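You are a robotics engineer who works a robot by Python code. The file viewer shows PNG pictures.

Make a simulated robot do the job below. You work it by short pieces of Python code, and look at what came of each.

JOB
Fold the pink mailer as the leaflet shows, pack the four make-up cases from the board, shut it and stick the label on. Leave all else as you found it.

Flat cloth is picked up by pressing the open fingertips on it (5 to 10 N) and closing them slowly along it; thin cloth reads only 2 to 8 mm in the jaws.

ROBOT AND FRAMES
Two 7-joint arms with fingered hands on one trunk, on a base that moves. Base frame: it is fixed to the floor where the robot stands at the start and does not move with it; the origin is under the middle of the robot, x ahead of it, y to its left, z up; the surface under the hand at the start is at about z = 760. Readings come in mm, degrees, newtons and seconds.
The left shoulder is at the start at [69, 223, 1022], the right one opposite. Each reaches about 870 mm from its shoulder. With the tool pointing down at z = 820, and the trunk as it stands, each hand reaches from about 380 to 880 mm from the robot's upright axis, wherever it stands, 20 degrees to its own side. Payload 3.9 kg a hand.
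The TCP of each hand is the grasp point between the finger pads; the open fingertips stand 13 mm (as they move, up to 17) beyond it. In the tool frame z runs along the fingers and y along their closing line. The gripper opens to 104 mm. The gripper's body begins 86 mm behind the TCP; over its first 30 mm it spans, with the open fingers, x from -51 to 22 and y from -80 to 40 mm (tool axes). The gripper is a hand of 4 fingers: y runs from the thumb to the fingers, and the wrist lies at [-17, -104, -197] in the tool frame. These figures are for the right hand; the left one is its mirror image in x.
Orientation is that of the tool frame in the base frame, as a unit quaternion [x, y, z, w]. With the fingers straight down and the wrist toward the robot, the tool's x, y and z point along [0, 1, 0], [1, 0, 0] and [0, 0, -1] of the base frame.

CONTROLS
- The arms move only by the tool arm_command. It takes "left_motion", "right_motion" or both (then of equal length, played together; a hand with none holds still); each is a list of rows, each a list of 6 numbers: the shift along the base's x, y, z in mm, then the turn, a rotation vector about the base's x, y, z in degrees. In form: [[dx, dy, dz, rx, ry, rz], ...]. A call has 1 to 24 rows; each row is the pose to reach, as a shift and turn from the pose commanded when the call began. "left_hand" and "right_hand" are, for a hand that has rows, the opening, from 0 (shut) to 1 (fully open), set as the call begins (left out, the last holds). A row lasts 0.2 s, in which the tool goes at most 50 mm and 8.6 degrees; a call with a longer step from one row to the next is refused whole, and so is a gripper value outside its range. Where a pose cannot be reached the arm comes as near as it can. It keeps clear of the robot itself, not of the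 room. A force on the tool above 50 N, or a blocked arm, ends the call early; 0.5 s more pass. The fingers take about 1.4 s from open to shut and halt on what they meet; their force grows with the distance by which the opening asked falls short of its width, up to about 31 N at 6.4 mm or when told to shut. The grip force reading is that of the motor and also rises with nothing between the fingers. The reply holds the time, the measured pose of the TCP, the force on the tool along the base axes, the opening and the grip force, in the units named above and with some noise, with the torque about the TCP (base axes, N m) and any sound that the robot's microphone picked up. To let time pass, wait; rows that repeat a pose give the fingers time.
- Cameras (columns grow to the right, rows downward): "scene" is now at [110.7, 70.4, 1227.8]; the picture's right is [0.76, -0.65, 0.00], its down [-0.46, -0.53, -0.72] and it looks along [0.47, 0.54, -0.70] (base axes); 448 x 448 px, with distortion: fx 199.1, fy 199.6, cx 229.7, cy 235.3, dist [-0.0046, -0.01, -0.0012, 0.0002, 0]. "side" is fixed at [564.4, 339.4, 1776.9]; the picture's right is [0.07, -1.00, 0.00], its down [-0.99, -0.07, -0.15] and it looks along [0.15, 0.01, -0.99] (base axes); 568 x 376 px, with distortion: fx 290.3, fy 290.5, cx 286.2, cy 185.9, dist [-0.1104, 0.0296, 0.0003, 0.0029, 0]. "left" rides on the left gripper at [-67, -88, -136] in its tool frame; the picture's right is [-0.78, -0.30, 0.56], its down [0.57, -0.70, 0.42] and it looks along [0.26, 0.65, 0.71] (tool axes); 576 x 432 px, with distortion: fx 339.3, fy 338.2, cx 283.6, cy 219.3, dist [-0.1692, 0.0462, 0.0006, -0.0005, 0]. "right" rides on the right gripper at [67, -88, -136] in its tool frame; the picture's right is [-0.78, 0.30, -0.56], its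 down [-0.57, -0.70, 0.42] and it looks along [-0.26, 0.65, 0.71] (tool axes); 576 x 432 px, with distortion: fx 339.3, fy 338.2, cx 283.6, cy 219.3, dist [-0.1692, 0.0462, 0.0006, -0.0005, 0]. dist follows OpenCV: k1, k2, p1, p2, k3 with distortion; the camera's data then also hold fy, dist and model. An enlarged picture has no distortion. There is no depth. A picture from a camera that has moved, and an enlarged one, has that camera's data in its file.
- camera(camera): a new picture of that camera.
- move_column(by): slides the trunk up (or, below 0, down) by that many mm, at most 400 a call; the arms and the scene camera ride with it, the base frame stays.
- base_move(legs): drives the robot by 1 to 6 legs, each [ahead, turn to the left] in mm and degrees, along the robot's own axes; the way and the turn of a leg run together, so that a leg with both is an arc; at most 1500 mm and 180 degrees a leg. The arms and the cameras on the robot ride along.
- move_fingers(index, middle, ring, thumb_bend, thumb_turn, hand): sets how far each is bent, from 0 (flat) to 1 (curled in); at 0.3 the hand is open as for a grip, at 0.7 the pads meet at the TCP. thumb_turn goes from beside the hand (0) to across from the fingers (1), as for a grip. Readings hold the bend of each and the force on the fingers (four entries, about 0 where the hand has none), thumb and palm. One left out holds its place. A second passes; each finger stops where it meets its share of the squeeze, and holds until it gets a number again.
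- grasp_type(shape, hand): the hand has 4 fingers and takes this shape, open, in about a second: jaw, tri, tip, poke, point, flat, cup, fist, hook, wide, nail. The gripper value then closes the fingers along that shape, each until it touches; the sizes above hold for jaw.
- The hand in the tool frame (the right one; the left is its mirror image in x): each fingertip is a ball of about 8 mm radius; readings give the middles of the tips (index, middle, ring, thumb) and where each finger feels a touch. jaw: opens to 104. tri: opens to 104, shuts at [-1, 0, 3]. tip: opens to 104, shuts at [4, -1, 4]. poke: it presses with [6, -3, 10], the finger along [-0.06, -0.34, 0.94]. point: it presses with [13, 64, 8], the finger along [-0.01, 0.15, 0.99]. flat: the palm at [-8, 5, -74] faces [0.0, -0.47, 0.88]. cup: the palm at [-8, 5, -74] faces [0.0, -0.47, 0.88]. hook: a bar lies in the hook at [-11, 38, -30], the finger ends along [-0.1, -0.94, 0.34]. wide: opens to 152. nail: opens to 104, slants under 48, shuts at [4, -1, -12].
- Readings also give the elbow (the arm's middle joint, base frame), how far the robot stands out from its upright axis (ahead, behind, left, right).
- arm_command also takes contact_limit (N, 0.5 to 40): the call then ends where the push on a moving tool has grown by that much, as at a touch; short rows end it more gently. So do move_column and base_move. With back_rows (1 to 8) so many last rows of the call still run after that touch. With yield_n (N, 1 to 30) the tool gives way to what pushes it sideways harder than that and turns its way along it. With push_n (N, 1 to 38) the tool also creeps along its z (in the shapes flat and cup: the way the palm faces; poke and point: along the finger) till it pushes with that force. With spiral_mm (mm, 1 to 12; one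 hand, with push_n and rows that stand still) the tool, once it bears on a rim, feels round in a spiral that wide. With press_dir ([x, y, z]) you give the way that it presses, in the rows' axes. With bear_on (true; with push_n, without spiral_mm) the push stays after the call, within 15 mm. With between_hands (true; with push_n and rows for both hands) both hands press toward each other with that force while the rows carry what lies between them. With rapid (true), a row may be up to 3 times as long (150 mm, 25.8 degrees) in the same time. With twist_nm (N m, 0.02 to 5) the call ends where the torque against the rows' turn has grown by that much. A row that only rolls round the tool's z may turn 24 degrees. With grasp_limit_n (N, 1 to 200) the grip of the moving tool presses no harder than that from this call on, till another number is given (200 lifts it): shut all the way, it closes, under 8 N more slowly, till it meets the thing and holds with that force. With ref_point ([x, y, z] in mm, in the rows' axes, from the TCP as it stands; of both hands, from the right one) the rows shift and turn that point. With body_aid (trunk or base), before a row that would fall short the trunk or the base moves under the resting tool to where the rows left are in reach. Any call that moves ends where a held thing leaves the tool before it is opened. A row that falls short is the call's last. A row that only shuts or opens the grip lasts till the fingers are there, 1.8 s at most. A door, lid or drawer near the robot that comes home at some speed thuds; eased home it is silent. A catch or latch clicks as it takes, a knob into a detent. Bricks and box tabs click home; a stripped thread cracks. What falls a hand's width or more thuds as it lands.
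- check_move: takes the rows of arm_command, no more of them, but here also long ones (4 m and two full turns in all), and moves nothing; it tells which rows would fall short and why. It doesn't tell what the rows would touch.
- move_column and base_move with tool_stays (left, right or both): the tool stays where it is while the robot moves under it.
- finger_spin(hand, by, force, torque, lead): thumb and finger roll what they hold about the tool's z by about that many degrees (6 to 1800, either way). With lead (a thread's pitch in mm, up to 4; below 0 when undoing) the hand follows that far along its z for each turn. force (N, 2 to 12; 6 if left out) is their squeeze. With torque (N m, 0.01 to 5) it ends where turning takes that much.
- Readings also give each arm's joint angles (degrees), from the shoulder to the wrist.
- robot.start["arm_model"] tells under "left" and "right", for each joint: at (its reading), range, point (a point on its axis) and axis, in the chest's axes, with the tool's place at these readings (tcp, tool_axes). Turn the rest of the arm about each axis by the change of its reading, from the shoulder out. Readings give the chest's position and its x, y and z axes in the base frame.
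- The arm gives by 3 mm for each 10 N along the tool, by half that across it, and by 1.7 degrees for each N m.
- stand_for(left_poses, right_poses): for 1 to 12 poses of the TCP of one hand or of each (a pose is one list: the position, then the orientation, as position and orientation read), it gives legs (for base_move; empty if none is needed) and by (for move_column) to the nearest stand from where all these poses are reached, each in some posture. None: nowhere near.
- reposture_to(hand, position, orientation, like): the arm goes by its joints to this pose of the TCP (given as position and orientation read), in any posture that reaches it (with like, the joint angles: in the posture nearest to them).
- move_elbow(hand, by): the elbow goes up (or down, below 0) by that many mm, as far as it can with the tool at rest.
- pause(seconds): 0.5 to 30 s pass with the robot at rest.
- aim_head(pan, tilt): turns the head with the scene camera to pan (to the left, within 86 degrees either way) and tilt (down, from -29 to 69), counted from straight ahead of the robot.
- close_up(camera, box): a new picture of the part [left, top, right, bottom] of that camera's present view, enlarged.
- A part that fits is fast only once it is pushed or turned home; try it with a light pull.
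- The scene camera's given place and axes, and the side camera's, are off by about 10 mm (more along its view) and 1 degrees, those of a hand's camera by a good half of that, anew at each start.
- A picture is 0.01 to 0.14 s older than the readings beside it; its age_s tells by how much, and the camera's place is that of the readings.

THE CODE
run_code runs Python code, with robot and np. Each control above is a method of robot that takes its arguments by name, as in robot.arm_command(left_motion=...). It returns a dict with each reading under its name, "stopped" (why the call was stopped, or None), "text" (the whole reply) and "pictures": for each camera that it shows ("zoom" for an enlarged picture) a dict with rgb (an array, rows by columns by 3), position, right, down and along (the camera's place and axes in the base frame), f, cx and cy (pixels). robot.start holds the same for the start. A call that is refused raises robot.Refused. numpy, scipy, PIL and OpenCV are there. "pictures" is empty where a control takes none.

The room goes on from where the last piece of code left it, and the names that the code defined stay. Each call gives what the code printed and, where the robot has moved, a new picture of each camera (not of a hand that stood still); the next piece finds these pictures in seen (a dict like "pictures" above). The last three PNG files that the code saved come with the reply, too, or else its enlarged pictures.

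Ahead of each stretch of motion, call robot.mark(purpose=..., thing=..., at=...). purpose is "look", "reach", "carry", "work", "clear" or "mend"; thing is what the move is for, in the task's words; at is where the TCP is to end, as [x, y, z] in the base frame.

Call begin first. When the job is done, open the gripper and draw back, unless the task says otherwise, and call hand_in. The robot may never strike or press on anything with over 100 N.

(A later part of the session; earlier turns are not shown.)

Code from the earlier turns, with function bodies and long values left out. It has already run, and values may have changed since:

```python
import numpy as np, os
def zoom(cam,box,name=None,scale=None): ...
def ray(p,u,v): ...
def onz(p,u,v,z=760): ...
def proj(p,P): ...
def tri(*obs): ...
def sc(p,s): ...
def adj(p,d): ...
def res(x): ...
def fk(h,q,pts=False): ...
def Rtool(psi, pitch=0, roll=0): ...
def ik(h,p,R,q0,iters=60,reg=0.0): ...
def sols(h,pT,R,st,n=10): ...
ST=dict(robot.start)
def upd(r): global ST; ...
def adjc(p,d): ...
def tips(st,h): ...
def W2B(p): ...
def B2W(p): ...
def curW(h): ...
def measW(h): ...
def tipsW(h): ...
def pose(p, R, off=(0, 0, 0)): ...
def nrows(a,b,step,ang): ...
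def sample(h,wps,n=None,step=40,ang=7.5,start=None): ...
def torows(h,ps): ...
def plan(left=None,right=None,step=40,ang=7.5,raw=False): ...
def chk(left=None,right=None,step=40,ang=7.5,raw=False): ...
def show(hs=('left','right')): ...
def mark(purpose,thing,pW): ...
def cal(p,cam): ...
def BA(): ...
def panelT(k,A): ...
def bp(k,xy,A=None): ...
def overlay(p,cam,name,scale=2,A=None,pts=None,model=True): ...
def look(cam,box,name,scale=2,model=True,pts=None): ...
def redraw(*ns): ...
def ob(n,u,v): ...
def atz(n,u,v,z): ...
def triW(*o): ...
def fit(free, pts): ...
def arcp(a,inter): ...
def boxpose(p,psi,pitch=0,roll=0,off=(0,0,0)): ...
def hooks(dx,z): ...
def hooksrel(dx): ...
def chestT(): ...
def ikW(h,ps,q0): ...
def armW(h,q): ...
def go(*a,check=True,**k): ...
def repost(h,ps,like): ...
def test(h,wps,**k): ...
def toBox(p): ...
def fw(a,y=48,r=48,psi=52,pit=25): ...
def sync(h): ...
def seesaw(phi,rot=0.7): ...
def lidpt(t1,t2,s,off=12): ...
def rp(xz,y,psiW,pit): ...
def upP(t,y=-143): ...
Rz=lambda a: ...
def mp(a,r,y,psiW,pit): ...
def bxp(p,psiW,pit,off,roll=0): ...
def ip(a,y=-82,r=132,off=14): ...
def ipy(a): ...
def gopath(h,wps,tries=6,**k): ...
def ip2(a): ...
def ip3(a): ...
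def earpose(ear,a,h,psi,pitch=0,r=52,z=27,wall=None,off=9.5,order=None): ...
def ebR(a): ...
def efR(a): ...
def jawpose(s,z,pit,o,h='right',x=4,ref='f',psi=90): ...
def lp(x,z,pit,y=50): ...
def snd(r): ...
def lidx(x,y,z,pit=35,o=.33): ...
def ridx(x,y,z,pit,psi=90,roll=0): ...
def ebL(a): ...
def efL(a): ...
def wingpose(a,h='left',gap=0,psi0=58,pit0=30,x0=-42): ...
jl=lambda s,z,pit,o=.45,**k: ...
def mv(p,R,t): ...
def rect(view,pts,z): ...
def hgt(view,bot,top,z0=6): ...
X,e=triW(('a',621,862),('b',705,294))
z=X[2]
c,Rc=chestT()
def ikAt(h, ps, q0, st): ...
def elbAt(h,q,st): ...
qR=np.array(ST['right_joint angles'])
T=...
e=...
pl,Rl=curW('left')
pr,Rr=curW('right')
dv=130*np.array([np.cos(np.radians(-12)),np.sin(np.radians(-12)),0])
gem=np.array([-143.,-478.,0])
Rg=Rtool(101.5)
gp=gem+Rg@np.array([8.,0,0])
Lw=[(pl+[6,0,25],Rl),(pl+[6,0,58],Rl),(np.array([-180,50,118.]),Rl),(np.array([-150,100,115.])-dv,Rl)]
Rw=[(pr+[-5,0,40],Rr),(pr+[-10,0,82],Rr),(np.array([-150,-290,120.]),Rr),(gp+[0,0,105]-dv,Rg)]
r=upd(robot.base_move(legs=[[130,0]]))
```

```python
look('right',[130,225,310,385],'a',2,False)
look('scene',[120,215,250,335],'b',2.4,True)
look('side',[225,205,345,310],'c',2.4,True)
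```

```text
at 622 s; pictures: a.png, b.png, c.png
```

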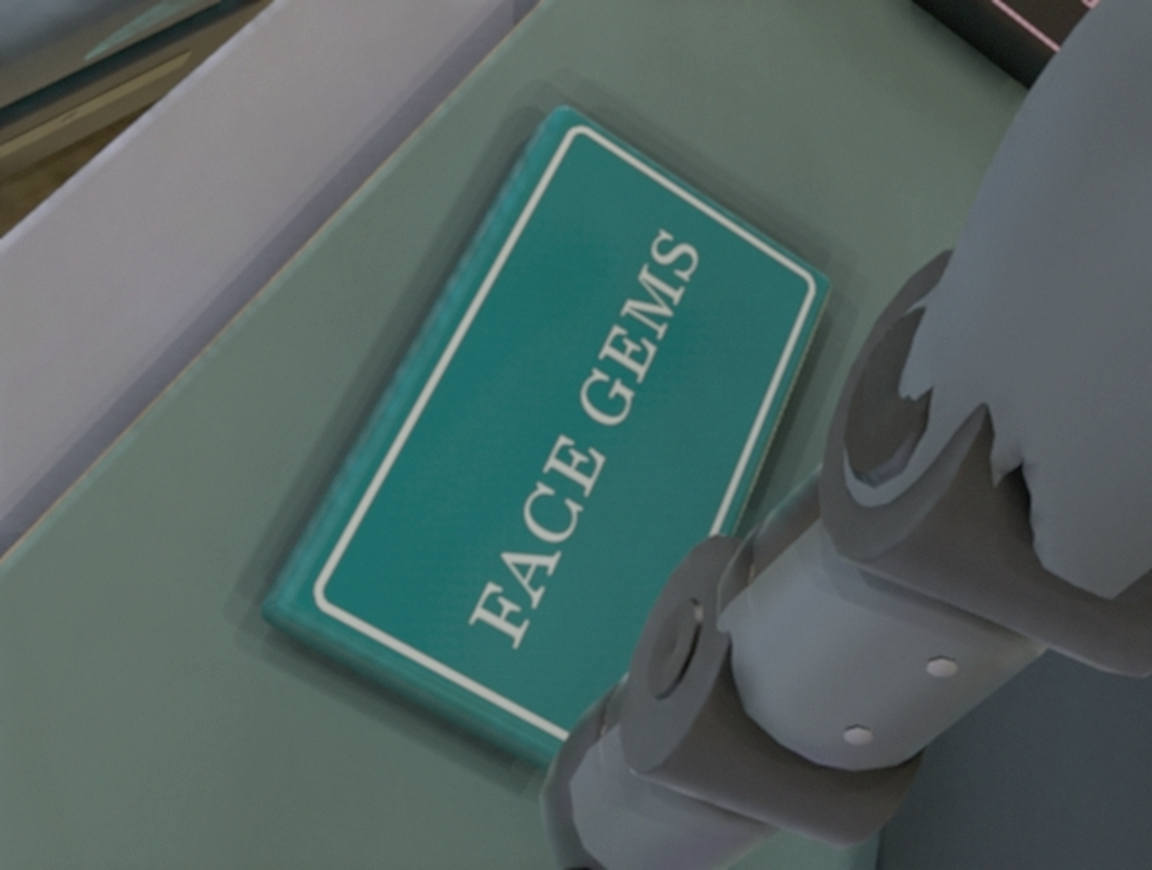

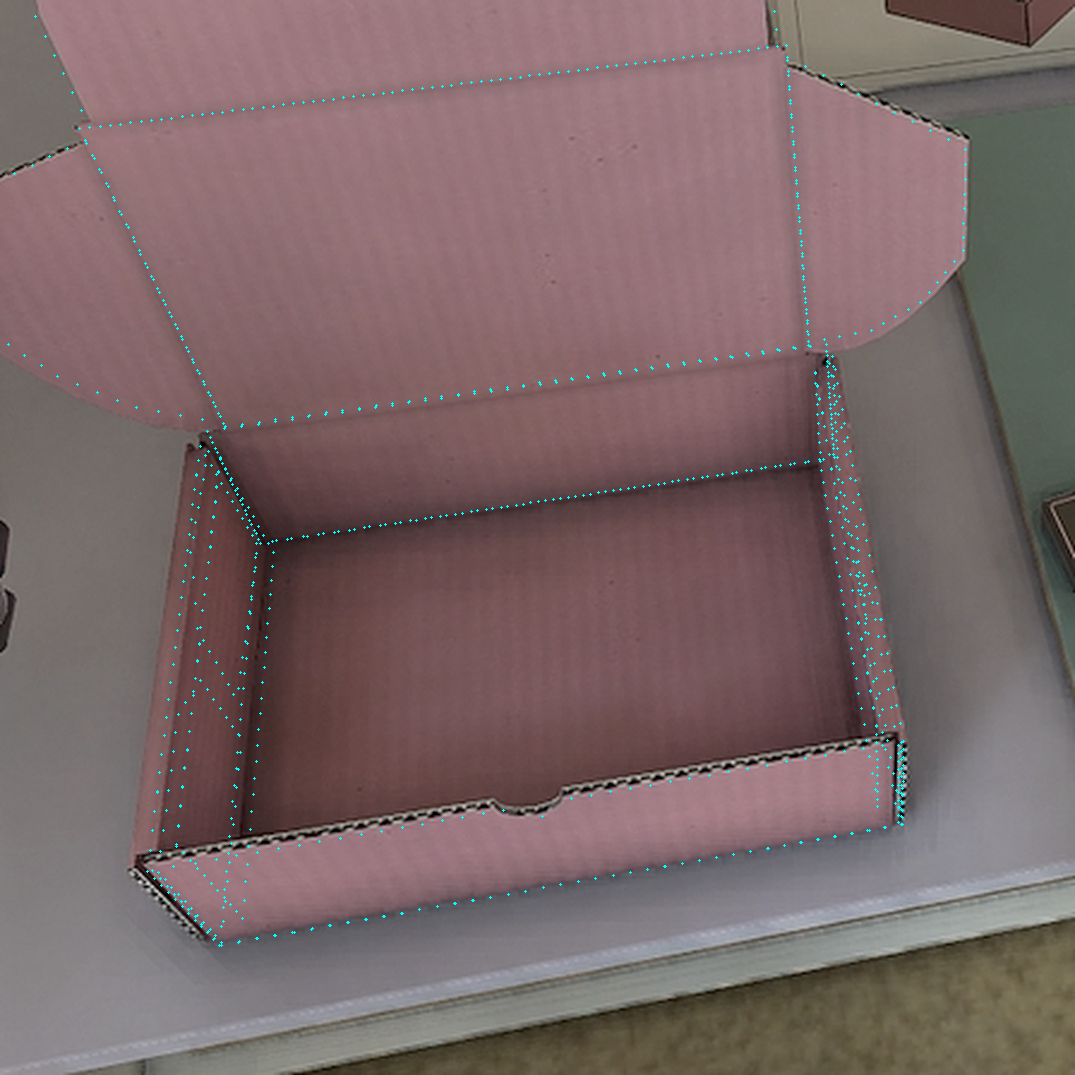

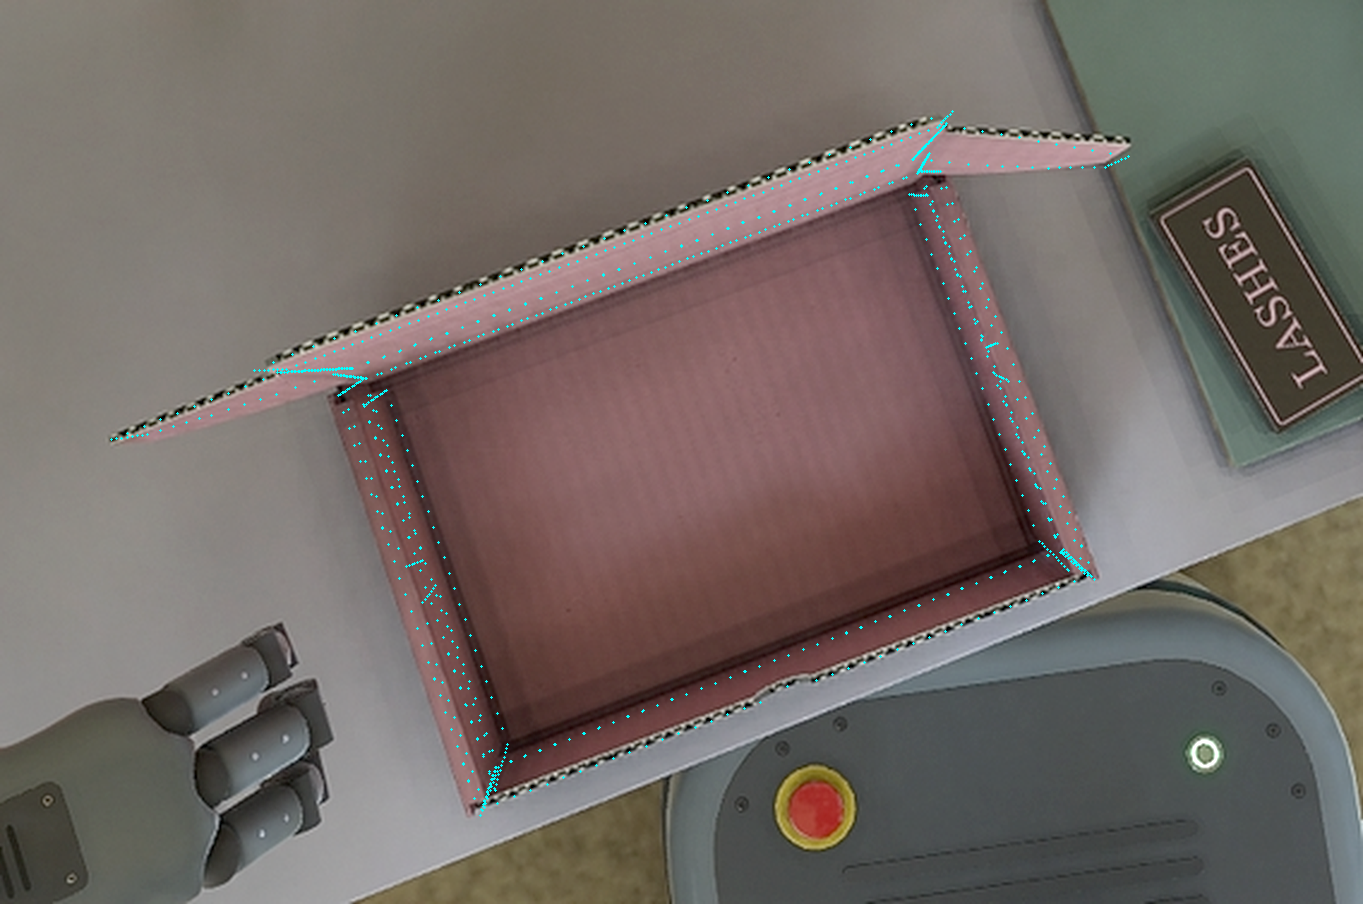

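```python
for z in (13,15,17):
    print(z,[atz('a',u,v,z).round(1).tolist() for u,v in [(565,104),(831,277),(290,608)]], 'frame',[atz('a',u,v,z).round(1).tolist() for u,v in [(575,124),(818,280),(314,602)]])
print(atz('a',261,608,6))
print('inner floor',[toBox(atz('c',u,v,3.5)).round(1).tolist() for u,v in [(400,402),(510,742),(1032,545),(905,197)]])
print('wall top outer',[toBox(atz('c',u,v,77)).round(1).tolist() for u,v in [(328,398),(468,815),(1098,578),(952,178)]])
rect('c',[(1150,214),(1246,157),(1376,372),(1281,433)],18)
```

```text
13 [[-180.1, -437.4, 13.0], [-127.4, -426.1, 13.0], [-161.6, -520.2, 13.0]] frame [[-176.7, -438.8, 13.0], [-129.0, -428.3, 13.0], [-159.7, -517.8, 13.0]]
15 [[-180.2, -438.7, 15.0], [-127.9, -427.4, 15.0], [-161.8, -520.7, 15.0]] frame [[-176.9, -440.1, 15.0], [-129.5, -429.7, 15.0], [-160.0, -518.3, 15.0]]
17 [[-180.3, -439.9, 17.0], [-128.5, -428.8, 17.0], [-162.1, -521.3, 17.0]] frame [[-177.0, -441.3, 17.0], [-130.0, -431.0, 17.0], [-160.2, -518.9, 17.0]]
[-163.6 -520.5    6. ]
inner floor [[66.8, 110.0, 3.5], [-73.3, 112.5, 3.5], [-74.4, -110.3, 3.5], [73.0, -111.6, 3.5]]
wall top outer [[80.8, 125.0, 77.0], [-78.7, 125.5, 77.0], [-80.4, -122.8, 77.0], [76.3, -124.7, 77.0]]
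[[-89.3, -308.3, 18.0], [-81.1, -353.3, 18.0], [-178.4, -371.2, 18.0], [-187.7, -326.4, 18.0]] c [-134.1 -339.8   18. ] len [np.float64(45.8), np.float64(98.9), np.float64(45.7), np.float64(100.1)] ang [np.float64(-79.7), np.float64(-169.6), np.float64(101.8), np.float64(10.4)]
at 622 s; pictures: none, as the robot has not moved
```

```python
gem=np.array([-144.,-475.5,0]); Rg=Rtool(102.3,1.0)
gp=gem+Rg@np.array([7.,0,0]); gp[2]=0
r=go(right=[(gp+[0,0,60],Rg),(gp+[0,0,26],Rg)],step=25,quiet=True); print(r['stopped'])
r=go(right=[(gp+[0,0,z],Rg) for z in (23,20,17,14)],raw=True,contact_limit=2.5,quiet=True); print(r['stopped']); show(['right'])
look('right',[130,150,400,420],'a',1.6,False)
look('scene',[270,245,340,305],'b',2,False)
```

```text
None
>> ['right_touch: [-, [-11.7, 64.2, 13.5], -, -]']
STOPPED stopped in row 4 (right hand): the force on the tool changed by as much as was asked; the commanded pose now lies on the row's line, as far along as the tool got
stopped in row 4 (right hand): the force on the tool changed by as much as was asked; the commanded pose now lies on the row's line, as far along as the tool got
right W [-150.3 -476.1   20.7] cmd [-150.3 -476.1   20.7] F [-0.4 -0.5  0.1] w 103.9 ff [0.0, 0.3, 0.0, 0.1, 0.0, 0.0] q [ 61.  71. -92.  86. -45.  61.  69.] elb [-401.6 -672.8  375.9]
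   tipsW [[-174.9, -420.9, 18.7], [-152.1, -414.6, 17.6], [-128.3, -409.5, 20.5], [-137.5, -534.7, 18.5]] bend [0.3, 0.3, 0.3, 0.34, 0.97]
at 625 s; pictures: scene, right, side, a.png, b.png
```

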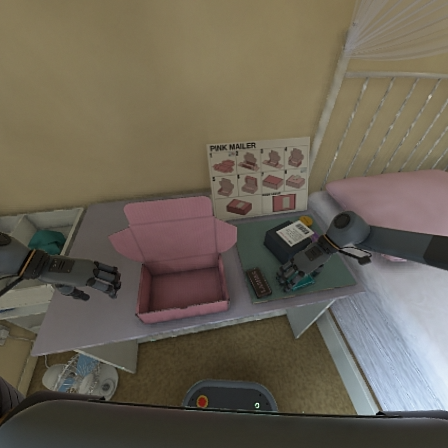

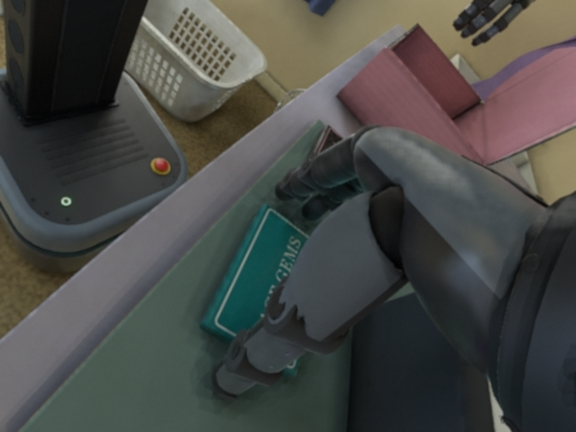

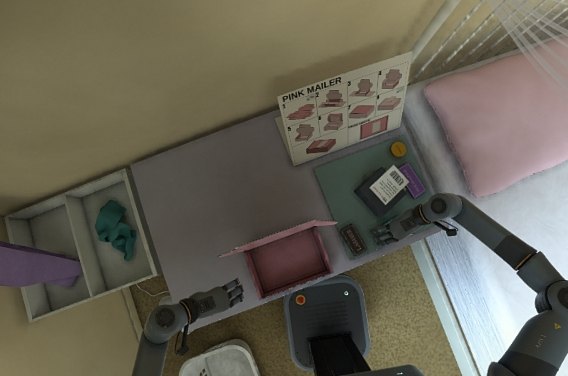

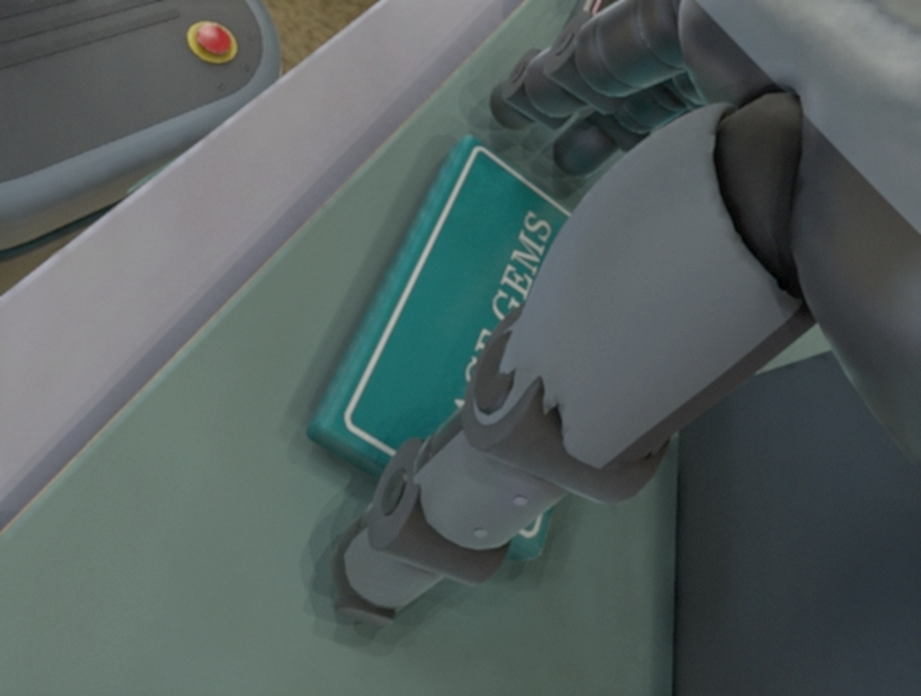

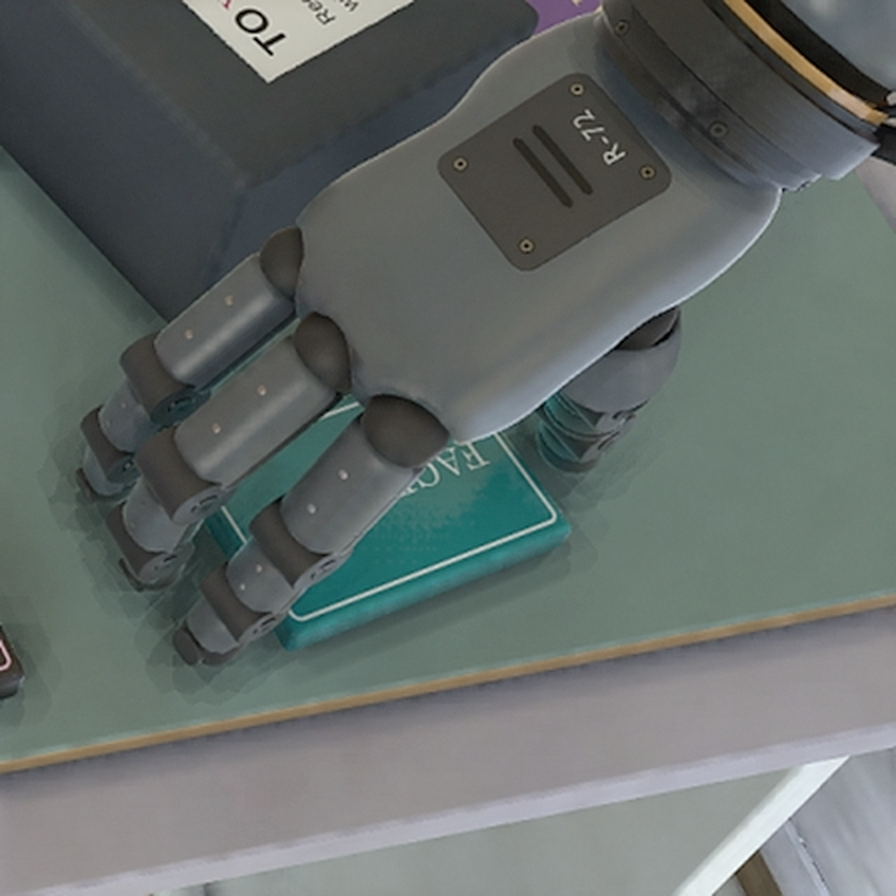

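```python
p,R=curW('right')
r=go(right=[(p,R)]*8,raw=True,right_hand=0.6,grasp_limit_n=14,push_n=2,press_dir=[0,0,-1],quiet=True); print(r['stopped']); show(['right']); print(r['right_fingertips'],r['right_finger_force'])
look('right',[130,150,400,420],'a',1.6,False)
```

```text
>> ['left_mean force: [-0.01, -0.04, 0.03]', 'right_mean force: [0.52, -1.0, 2.14]', 'right_touch: [[9.9, 41.9, 4.1], [-10.8, 44.2, 7.6], [-33.7, 42.1, 3.0], [-0.4, -42.5, 2.4]]']
None
right W [-150.9 -476.6   21.6] cmd [-150.9 -476.6   21.6] F [-0.4 -1.4  2.6] w 81.7 ff [7.0, 6.4, 1.8, 0.0, 13.4, 0.0] q [ 61.  71. -92.  86. -45.  61.  69.] elb [-402.2 -671.6  376.9]
   tipsW [[-171.5, -433.0, 18.2], [-150.3, -426.6, 18.5], [-127.2, -423.3, 22.6], [-141.0, -525.3, 18.3]] bend [0.39, 0.39, 0.4, 0.38, 0.98]
[[11.0, 46.9, 4.1], [-11.1, 48.7, 3.8], [-34.4, 47.1, -0.3], [0.6, -49.7, 2.6]] 14.1
at 627 s; pictures: scene, right, side, a.png
```

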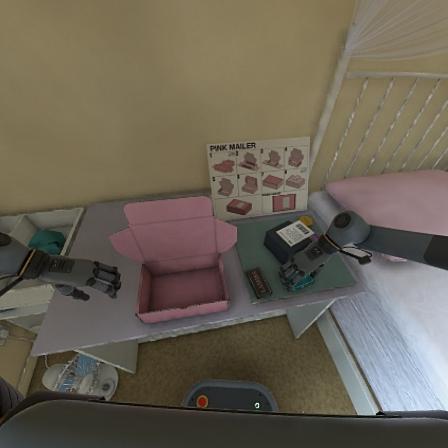

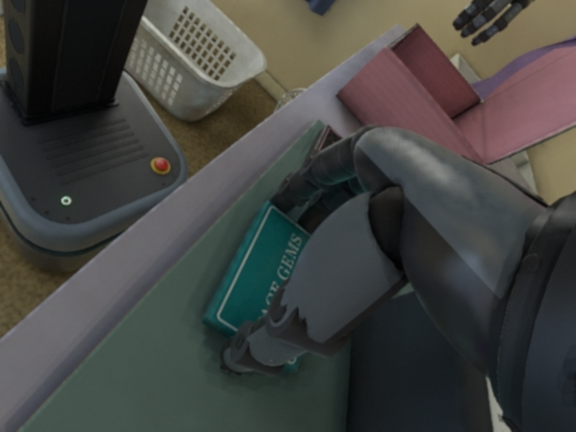

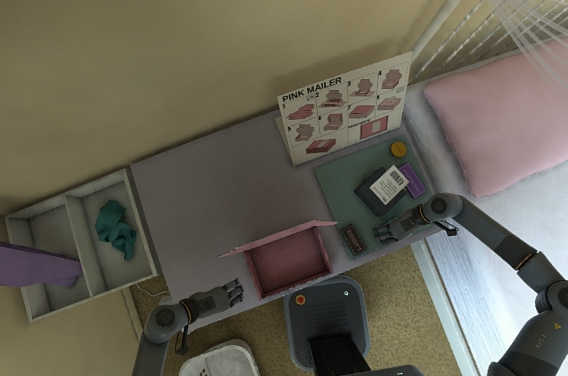

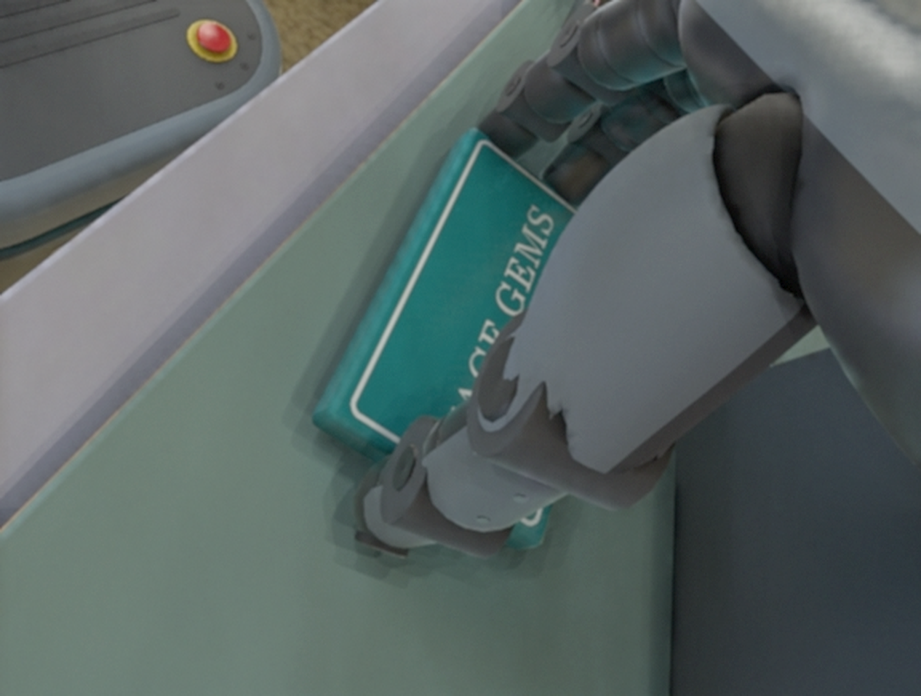

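```python
p,R=curW('right')
pp,Rp=boxpose((-42,36,0),90,1.0)
mark('carry','FACE GEMS case',pp+[0,0,18])
r=go(right=[(p+[0,0,8],R),(p+[0,0,22],R),(p+[-2,0,45],R)],raw=True,quiet=True); print(r['stopped'],r['right_gripper_width'],r['right_finger forces'])
if not r['stopped'] and r['right_gripper_width']>75:
    r=go(right=[(p+[-8,20,88],R),(np.array([-163,-330,118.]),Rtool(96,1)),(pp+[0,-25,115],Rp),(pp+[0,0,100],Rp)],step=35,quiet=True); print(r['stopped'])
show(['right'])
look('scene',[120,215,250,335],'b',2,True)
```

```text
>> ['right_touch: [[11.0, 42.3, 4.1], [-11.4, 41.9, 3.9], [-32.8, 41.6, 4.3], [0.2, -43.4, 2.1]]']
None 81.6 [7.5, 4.3, 1.4, 0.0, 13.2, 0.1]
>> ['right_touch: [[11.1, 42.2, 4.7], [-10.3, 41.9, 3.5], [-33.7, 41.6, 3.8], [-0.6, -42.7, 2.5]]']
None
right W [-168.3  -70.3   98.9] cmd [-166.3  -71.9  100. ] F [ 0.3 -0.1  0.4] w 81.7 ff [7.2, 4.0, 1.6, 0.0, 13.0, 0.0] q [ 89.  27. -98.  93. -63.  32. 142.] elb [-235.2 -488.3  413.5]
   tipsW [[-179.8, -23.4, 95.6], [-157.7, -21.4, 95.8], [-135.8, -24.0, 98.4], [-168.4, -119.9, 95.5]] bend [0.39, 0.39, 0.4, 0.38, 0.98]
at 631 s; pictures: scene, right, side, b.png
```

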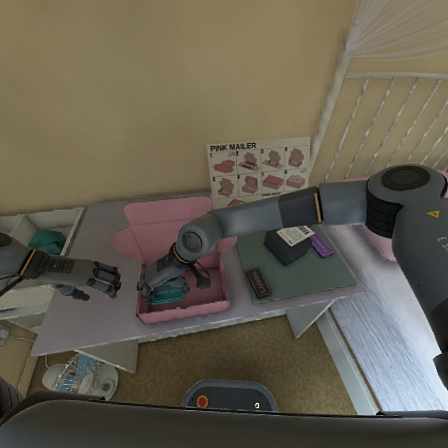

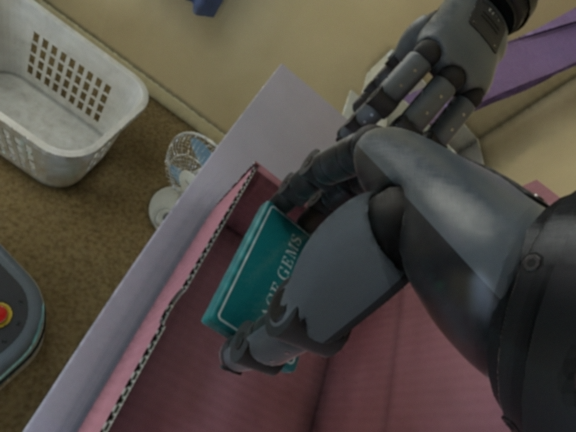

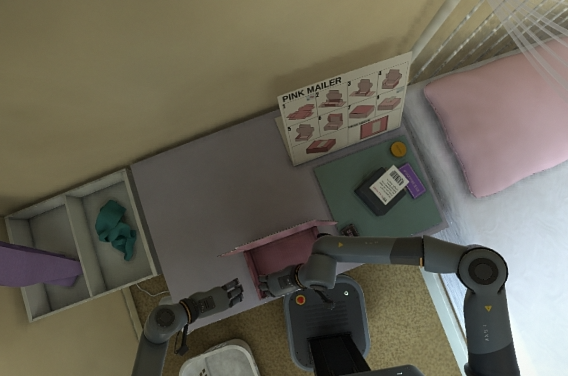

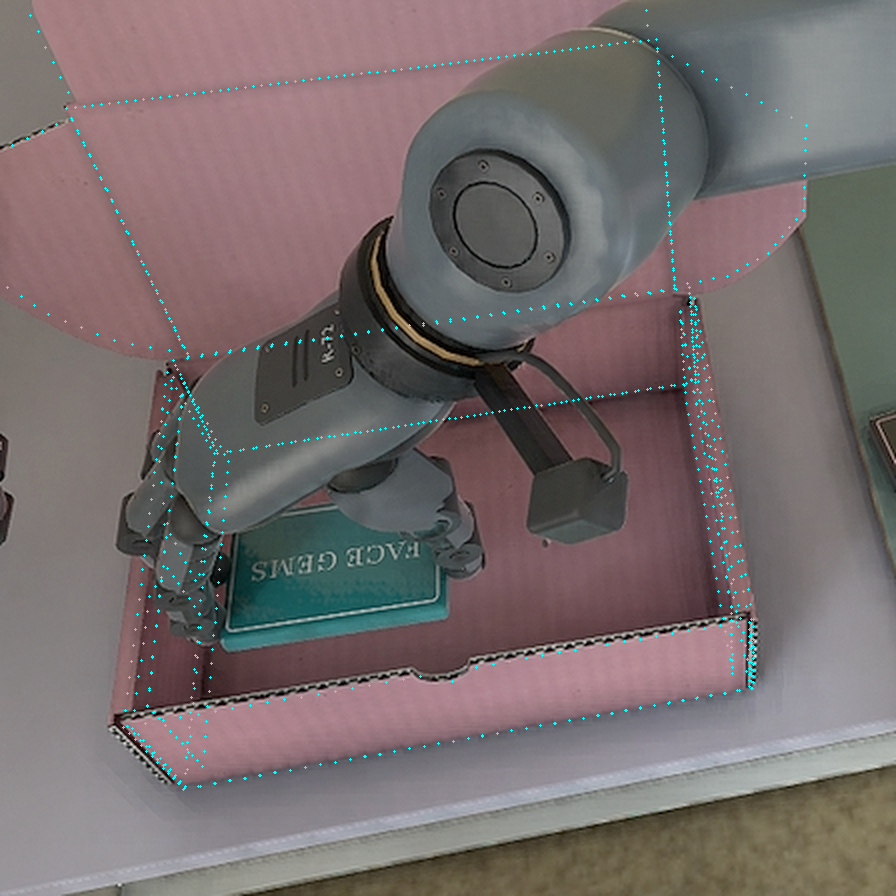

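```python
look('scene',[255,200,345,290],'s2',2.3,False)
look('side',[345,130,445,230],'d2',2.6,False)
r=go(right=[(pp+[0,0,60],Rp),(pp+[0,0,25],Rp)],step=25,quiet=True); print(r['stopped'])
r=go(right=[(pp+[0,0,z],Rp) for z in (21,18,15,12)],raw=True,contact_limit=2.5,quiet=True); print(r['stopped']); show(['right'])
p,R=curW('right')
mark('clear','FACE GEMS case',p+[0,0,90])
r=go(right=[(p,R),(p,R),(p+[0,-1,5],R),(p+[0,-2,25],R),(p+[2,-6,55],R)],raw=True,right_hand=0.89,quiet=True); print(r['stopped']); show(['right'])
look('scene',[120,215,250,335],'b',2,True)
```

```text
>> ['right_touch: [[10.9, 41.3, 3.7], [-11.2, 42.0, 4.1], [-33.5, 41.8, 4.8], [-0.3, -43.2, 1.9]]']
None
>> ['right_touch: [[11.0, 42.0, 4.7], [-11.2, 41.4, 4.3], [-33.2, 41.8, 3.9], [0.3, -43.3, 2.1]]']
STOPPED stopped in row 4 (right hand): the force on the tool changed by as much as was asked; the commanded pose now lies on the row's line, as far along as the tool got
stopped in row 4 (right hand): the force on the tool changed by as much as was asked; the commanded pose now lies on the row's line, as far along as the tool got
right W [-167.2  -72.    15.3] cmd [-167.2  -72.    15.3] F [0.2 0.4 1. ] w 81.7 ff [7.2, 3.9, 2.1, 0.0, 12.9, 0.1] q [  81.   22. -102.   85.  -65.   27.  135.] elb [-237.4 -476.4  354.6]
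   tipsW [[-178.5, -25.1, 12.1], [-156.5, -23.1, 12.4], [-133.4, -25.0, 15.2], [-167.4, -121.6, 11.8]] bend [0.39, 0.39, 0.4, 0.38, 0.98]
None
right W [-166.2  -79.3   72.1] cmd [-166.2  -79.3   72.1] F [ 0.4 -0.1  0. ] w 92.9 ff [0.1, 0.1, 0.0, 0.0, 0.0, 0.0] q [  86.   27. -100.   91.  -64.   30.  139.] elb [-239.4 -490.6  395.2]
   tipsW [[-178.3, -25.8, 69.1], [-156.0, -25.5, 69.5], [-133.1, -25.4, 72.6], [-166.1, -133.9, 67.4]] bend [0.34, 0.35, 0.34, 0.33, 0.98]
at 636 s; pictures: scene, right, side, s2.png, d2.png, b.png
```

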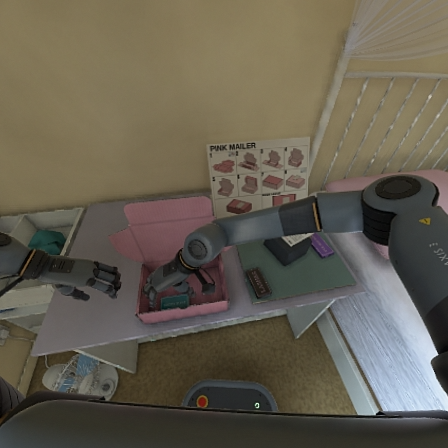

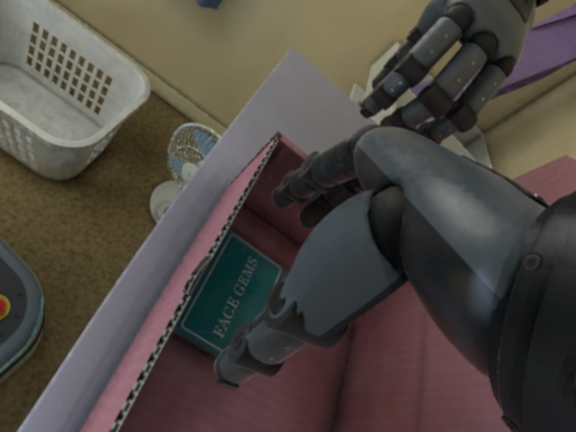

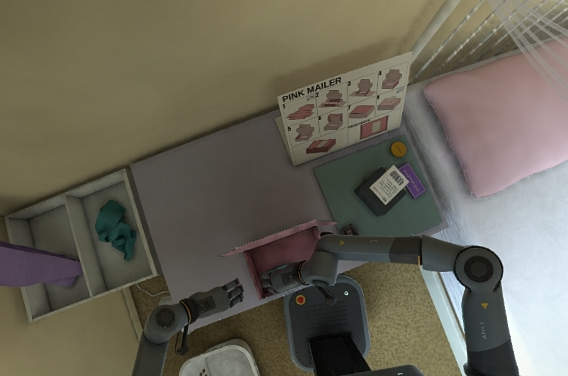

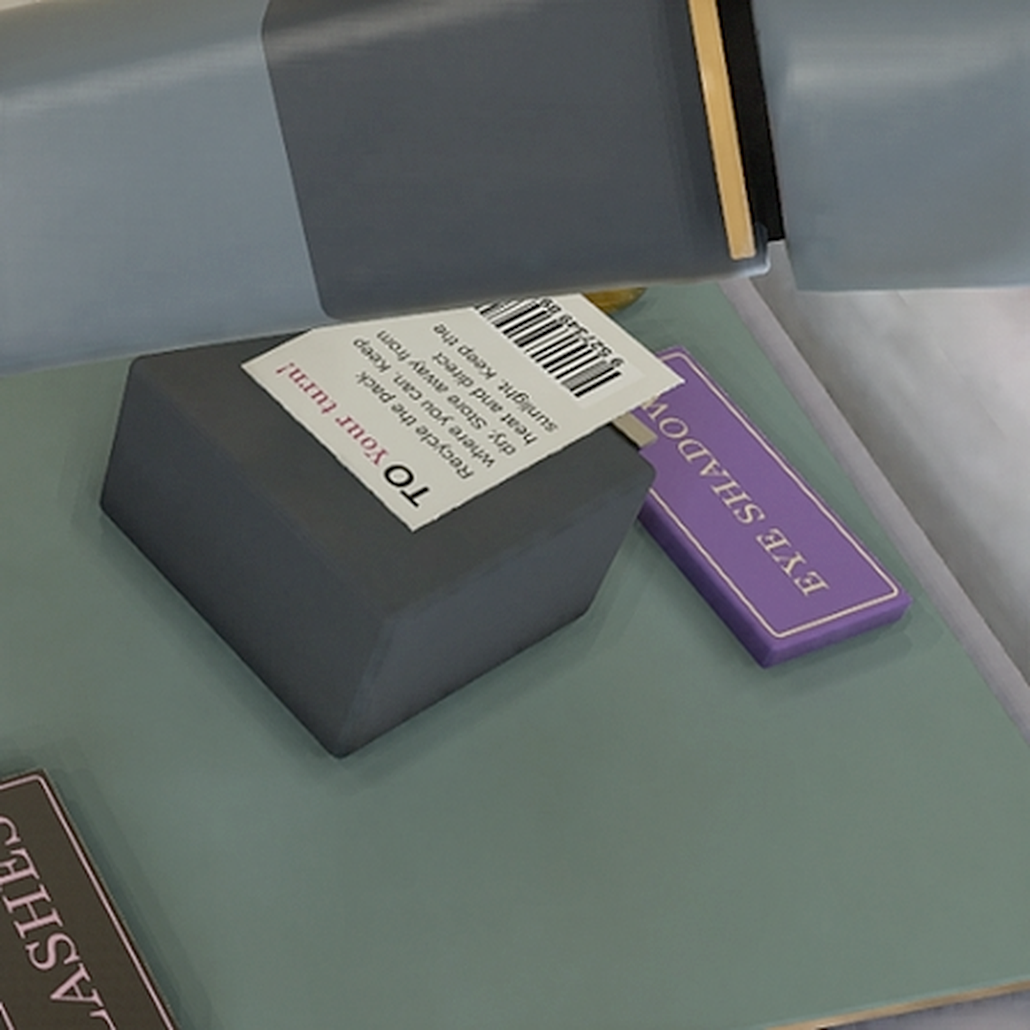

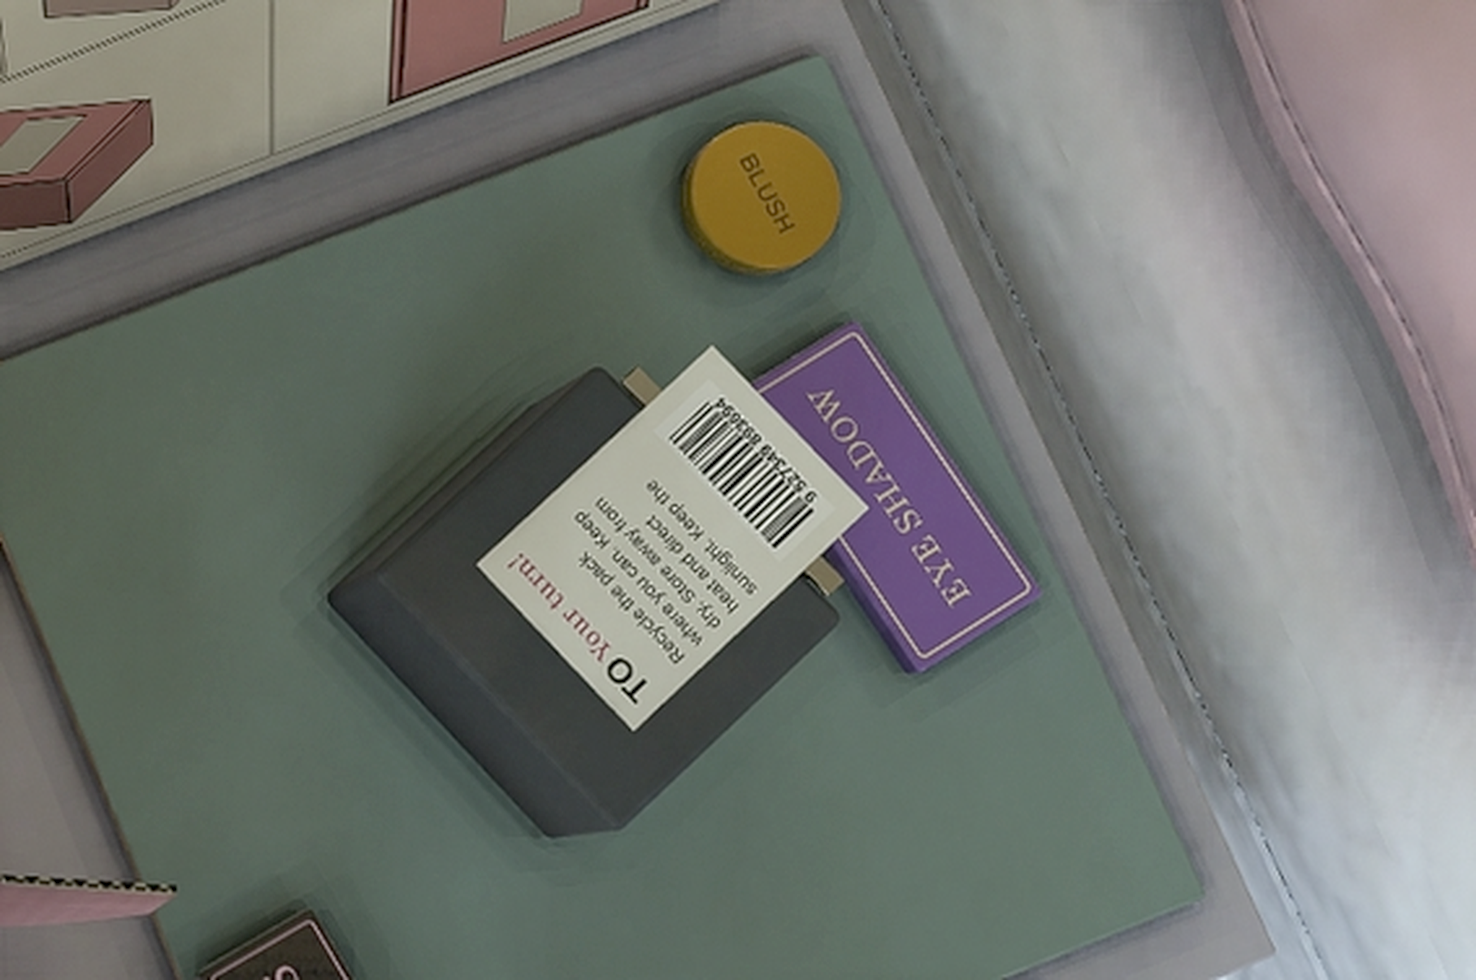

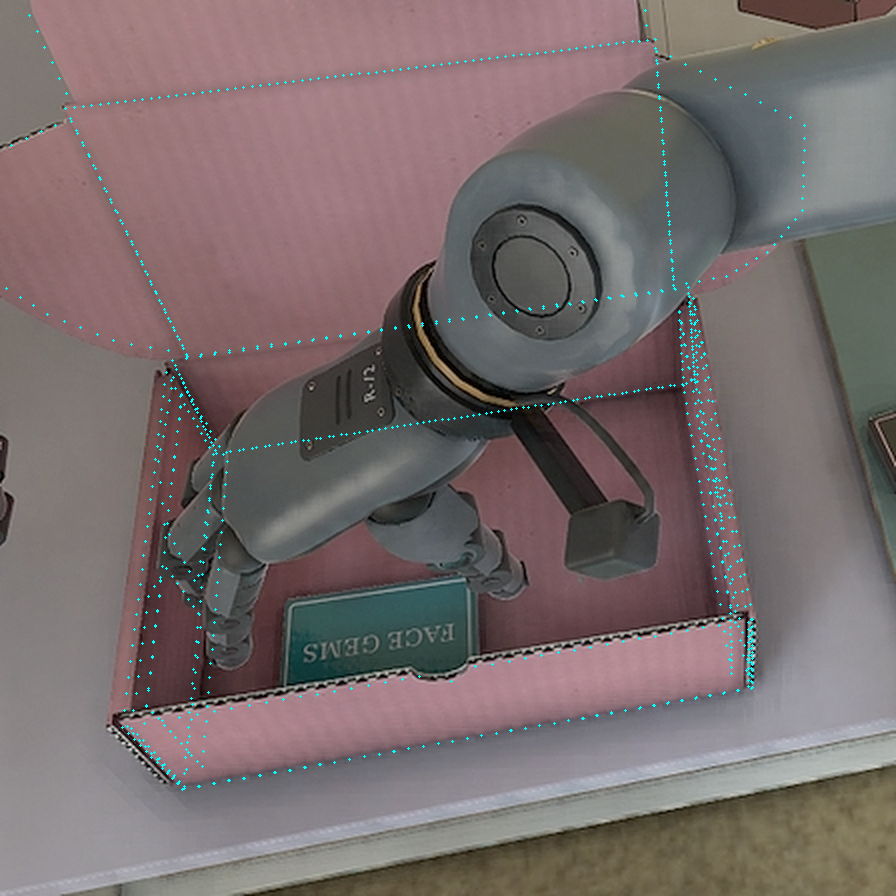

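```python
print('leaflet foot',atz('d2',718,0,0),atz('d2',718,25,0),atz('d2',0,275,0),'board far corner',atz('d2',825,55,7))
print(triW(('d2',919,671),('s2',768,650)),triW(('d2',1042,597),('s2',911,598)),triW(('d2',853,321),('s2',682,346)))
print('label',triW(('d2',477,562),('s2',240,366)),triW(('d2',634,731),('s2',413,531)),triW(('d2',868,508),('s2',685,380)))
print('peel',triW(('d2',843,577),('s2',657,435)),triW(('d2',829,591),('s2',643,447)))
bl=np.array([105.,-606,0])
for psi in (30,45,60,75):
    Rb=Rtool(psi,1)
    wps=[(np.array([-166,-110,120.]),Rtool(90,1)),(np.array([-140,-300,140.]),Rtool(80,1)),(np.array([0,-520,150.]),Rtool(psi+8,1)),(bl+[-10,0,135],Rb),(bl+[0,0,80],Rb),(bl+[0,0,22],Rb)]
    print(psi,test('right',wps), ikW('right',wps[-1],ST['right_joint angles']))
```

```text
leaflet foot [ 185. -631.    0.] [ 175.9 -627.2    0. ] [ 176.2 -334.3    0. ] board far corner [ 150.1 -657.5    7. ]
(array([ -76.3, -592.2,   18.2]), array([1.1, 1.1])) (array([ -66.5, -644.5,   20.8]), array([0.5, 0.5])) (array([  51. , -622.3,   17.5]), array([0.3, 0.3]))
label (array([  12.7, -435.2,   82.6]), array([0.5, 0.5])) (array([ -58.6, -463.7,   83.5]), array([0.3, 0.3])) (array([ -15.1, -569.4,   82.3]), array([0.1, 0.1]))
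peel (array([ -34.1, -551.9,   81.4]), array([0.2, 0.2])) (array([ -37. , -546.3,   80.2]), array([0.1, 0.1]))
30 every row is in reach (array([ 64.1,  38.7, -89.5,  20. , -30.2,  48.1, 105. ]), np.float64(0.07085000382738174))
45 right hand would fall short: row 18, 19 (row 18: joint 3 at its end (1 is at the shoulder); short by 19.0 mm and 0.0 degrees; the last pose is in reach with the trunk moved by -50.0 mm; with body_aid the robot looks for a place from which the rows are in reach) (array([  74.6,   35.1, -146. ,   23. ,   31. ,   55.9,   81. ]), np.float64(18.414494828413442))
60 right hand would fall short: row 16, 17, 18, 19 (row 16: the arm is stretched; short by 14.0 mm and 1.0 degrees; no clear posture reaches the last pose from here; it does with the base 100.0 mm ahead and 0.0 to the left; it does with the tool turned by [-3.0, -30.0, 0.0] degrees about the base axes; with body_aid the robot looks for a place from which the rows are in reach) (array([  75.4,   35.1, -146. ,   23. ,   28.9,   64.7,   70.1]), np.float64(44.48011965861295))
75 right hand would fall short: row 15, 16, 17, 18, 19 (row 15: the arm is stretched; short by 6.0 mm and 0.0 degrees; no clear posture reaches the last pose from here; it does with the base 100.0 mm ahead and 0.0 to the left and the trunk moved by -150.0; with body_aid the robot looks for a place from which the rows are in reach) (array([  76.5,   34.8, -146. ,   23. ,   25.3,   72.9,   59.5]), np.float64(69.82959643131613))
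at 636 s; pictures: scene, side
```

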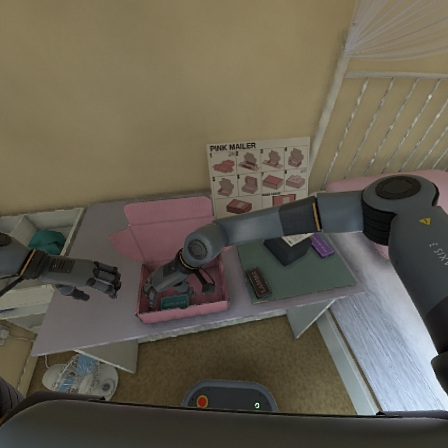

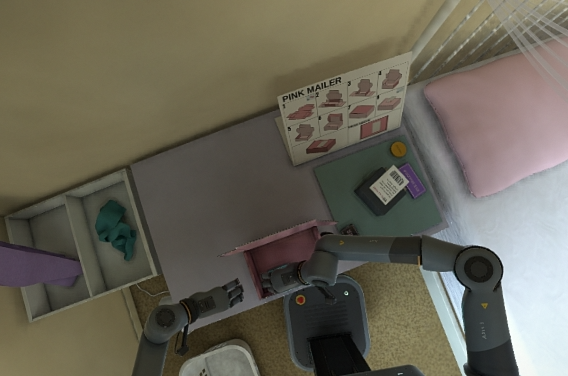

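```python
Rb=Rtool(30,1)
mark('reach','BLUSH case',bl+[0,0,24])
wps=[(np.array([-166,-110,120.]),Rtool(90,1)),(np.array([-140,-300,140.]),Rtool(80,1)),(np.array([0,-530,150.]),Rtool(40,1)),(bl+[-10,0,125],Rb),(bl+[-3,0,95],Rb)]
r=go(right=wps,step=42,right_hand=0.72,quiet=True); print(r['stopped']); show(['right'])
look('right',None,'h3',2,False)
look('scene',[265,195,345,275],'s3',2.3,False)
```

```text
None
right W [ 104.3 -604.    94.3] cmd [ 104.3 -604.    94.3] F [-0.3 -0.2 -0.4] w 74.7 ff [0.1, 0.1, 0.0, 0.0, 0.0, 0.0] q [ 70.  50. -90.  36. -36.  48. 115.] elb [-311.5 -604.1  362.5]
   tipsW [[136.4, -571.4, 90.6], [150.3, -590.1, 91.3], [159.7, -609.6, 94.1], [64.2, -627.3, 90.6]] bend [0.41, 0.41, 0.41, 0.41, 0.99]
at 640 s; pictures: scene, right, side, h3.png, s3.png
```

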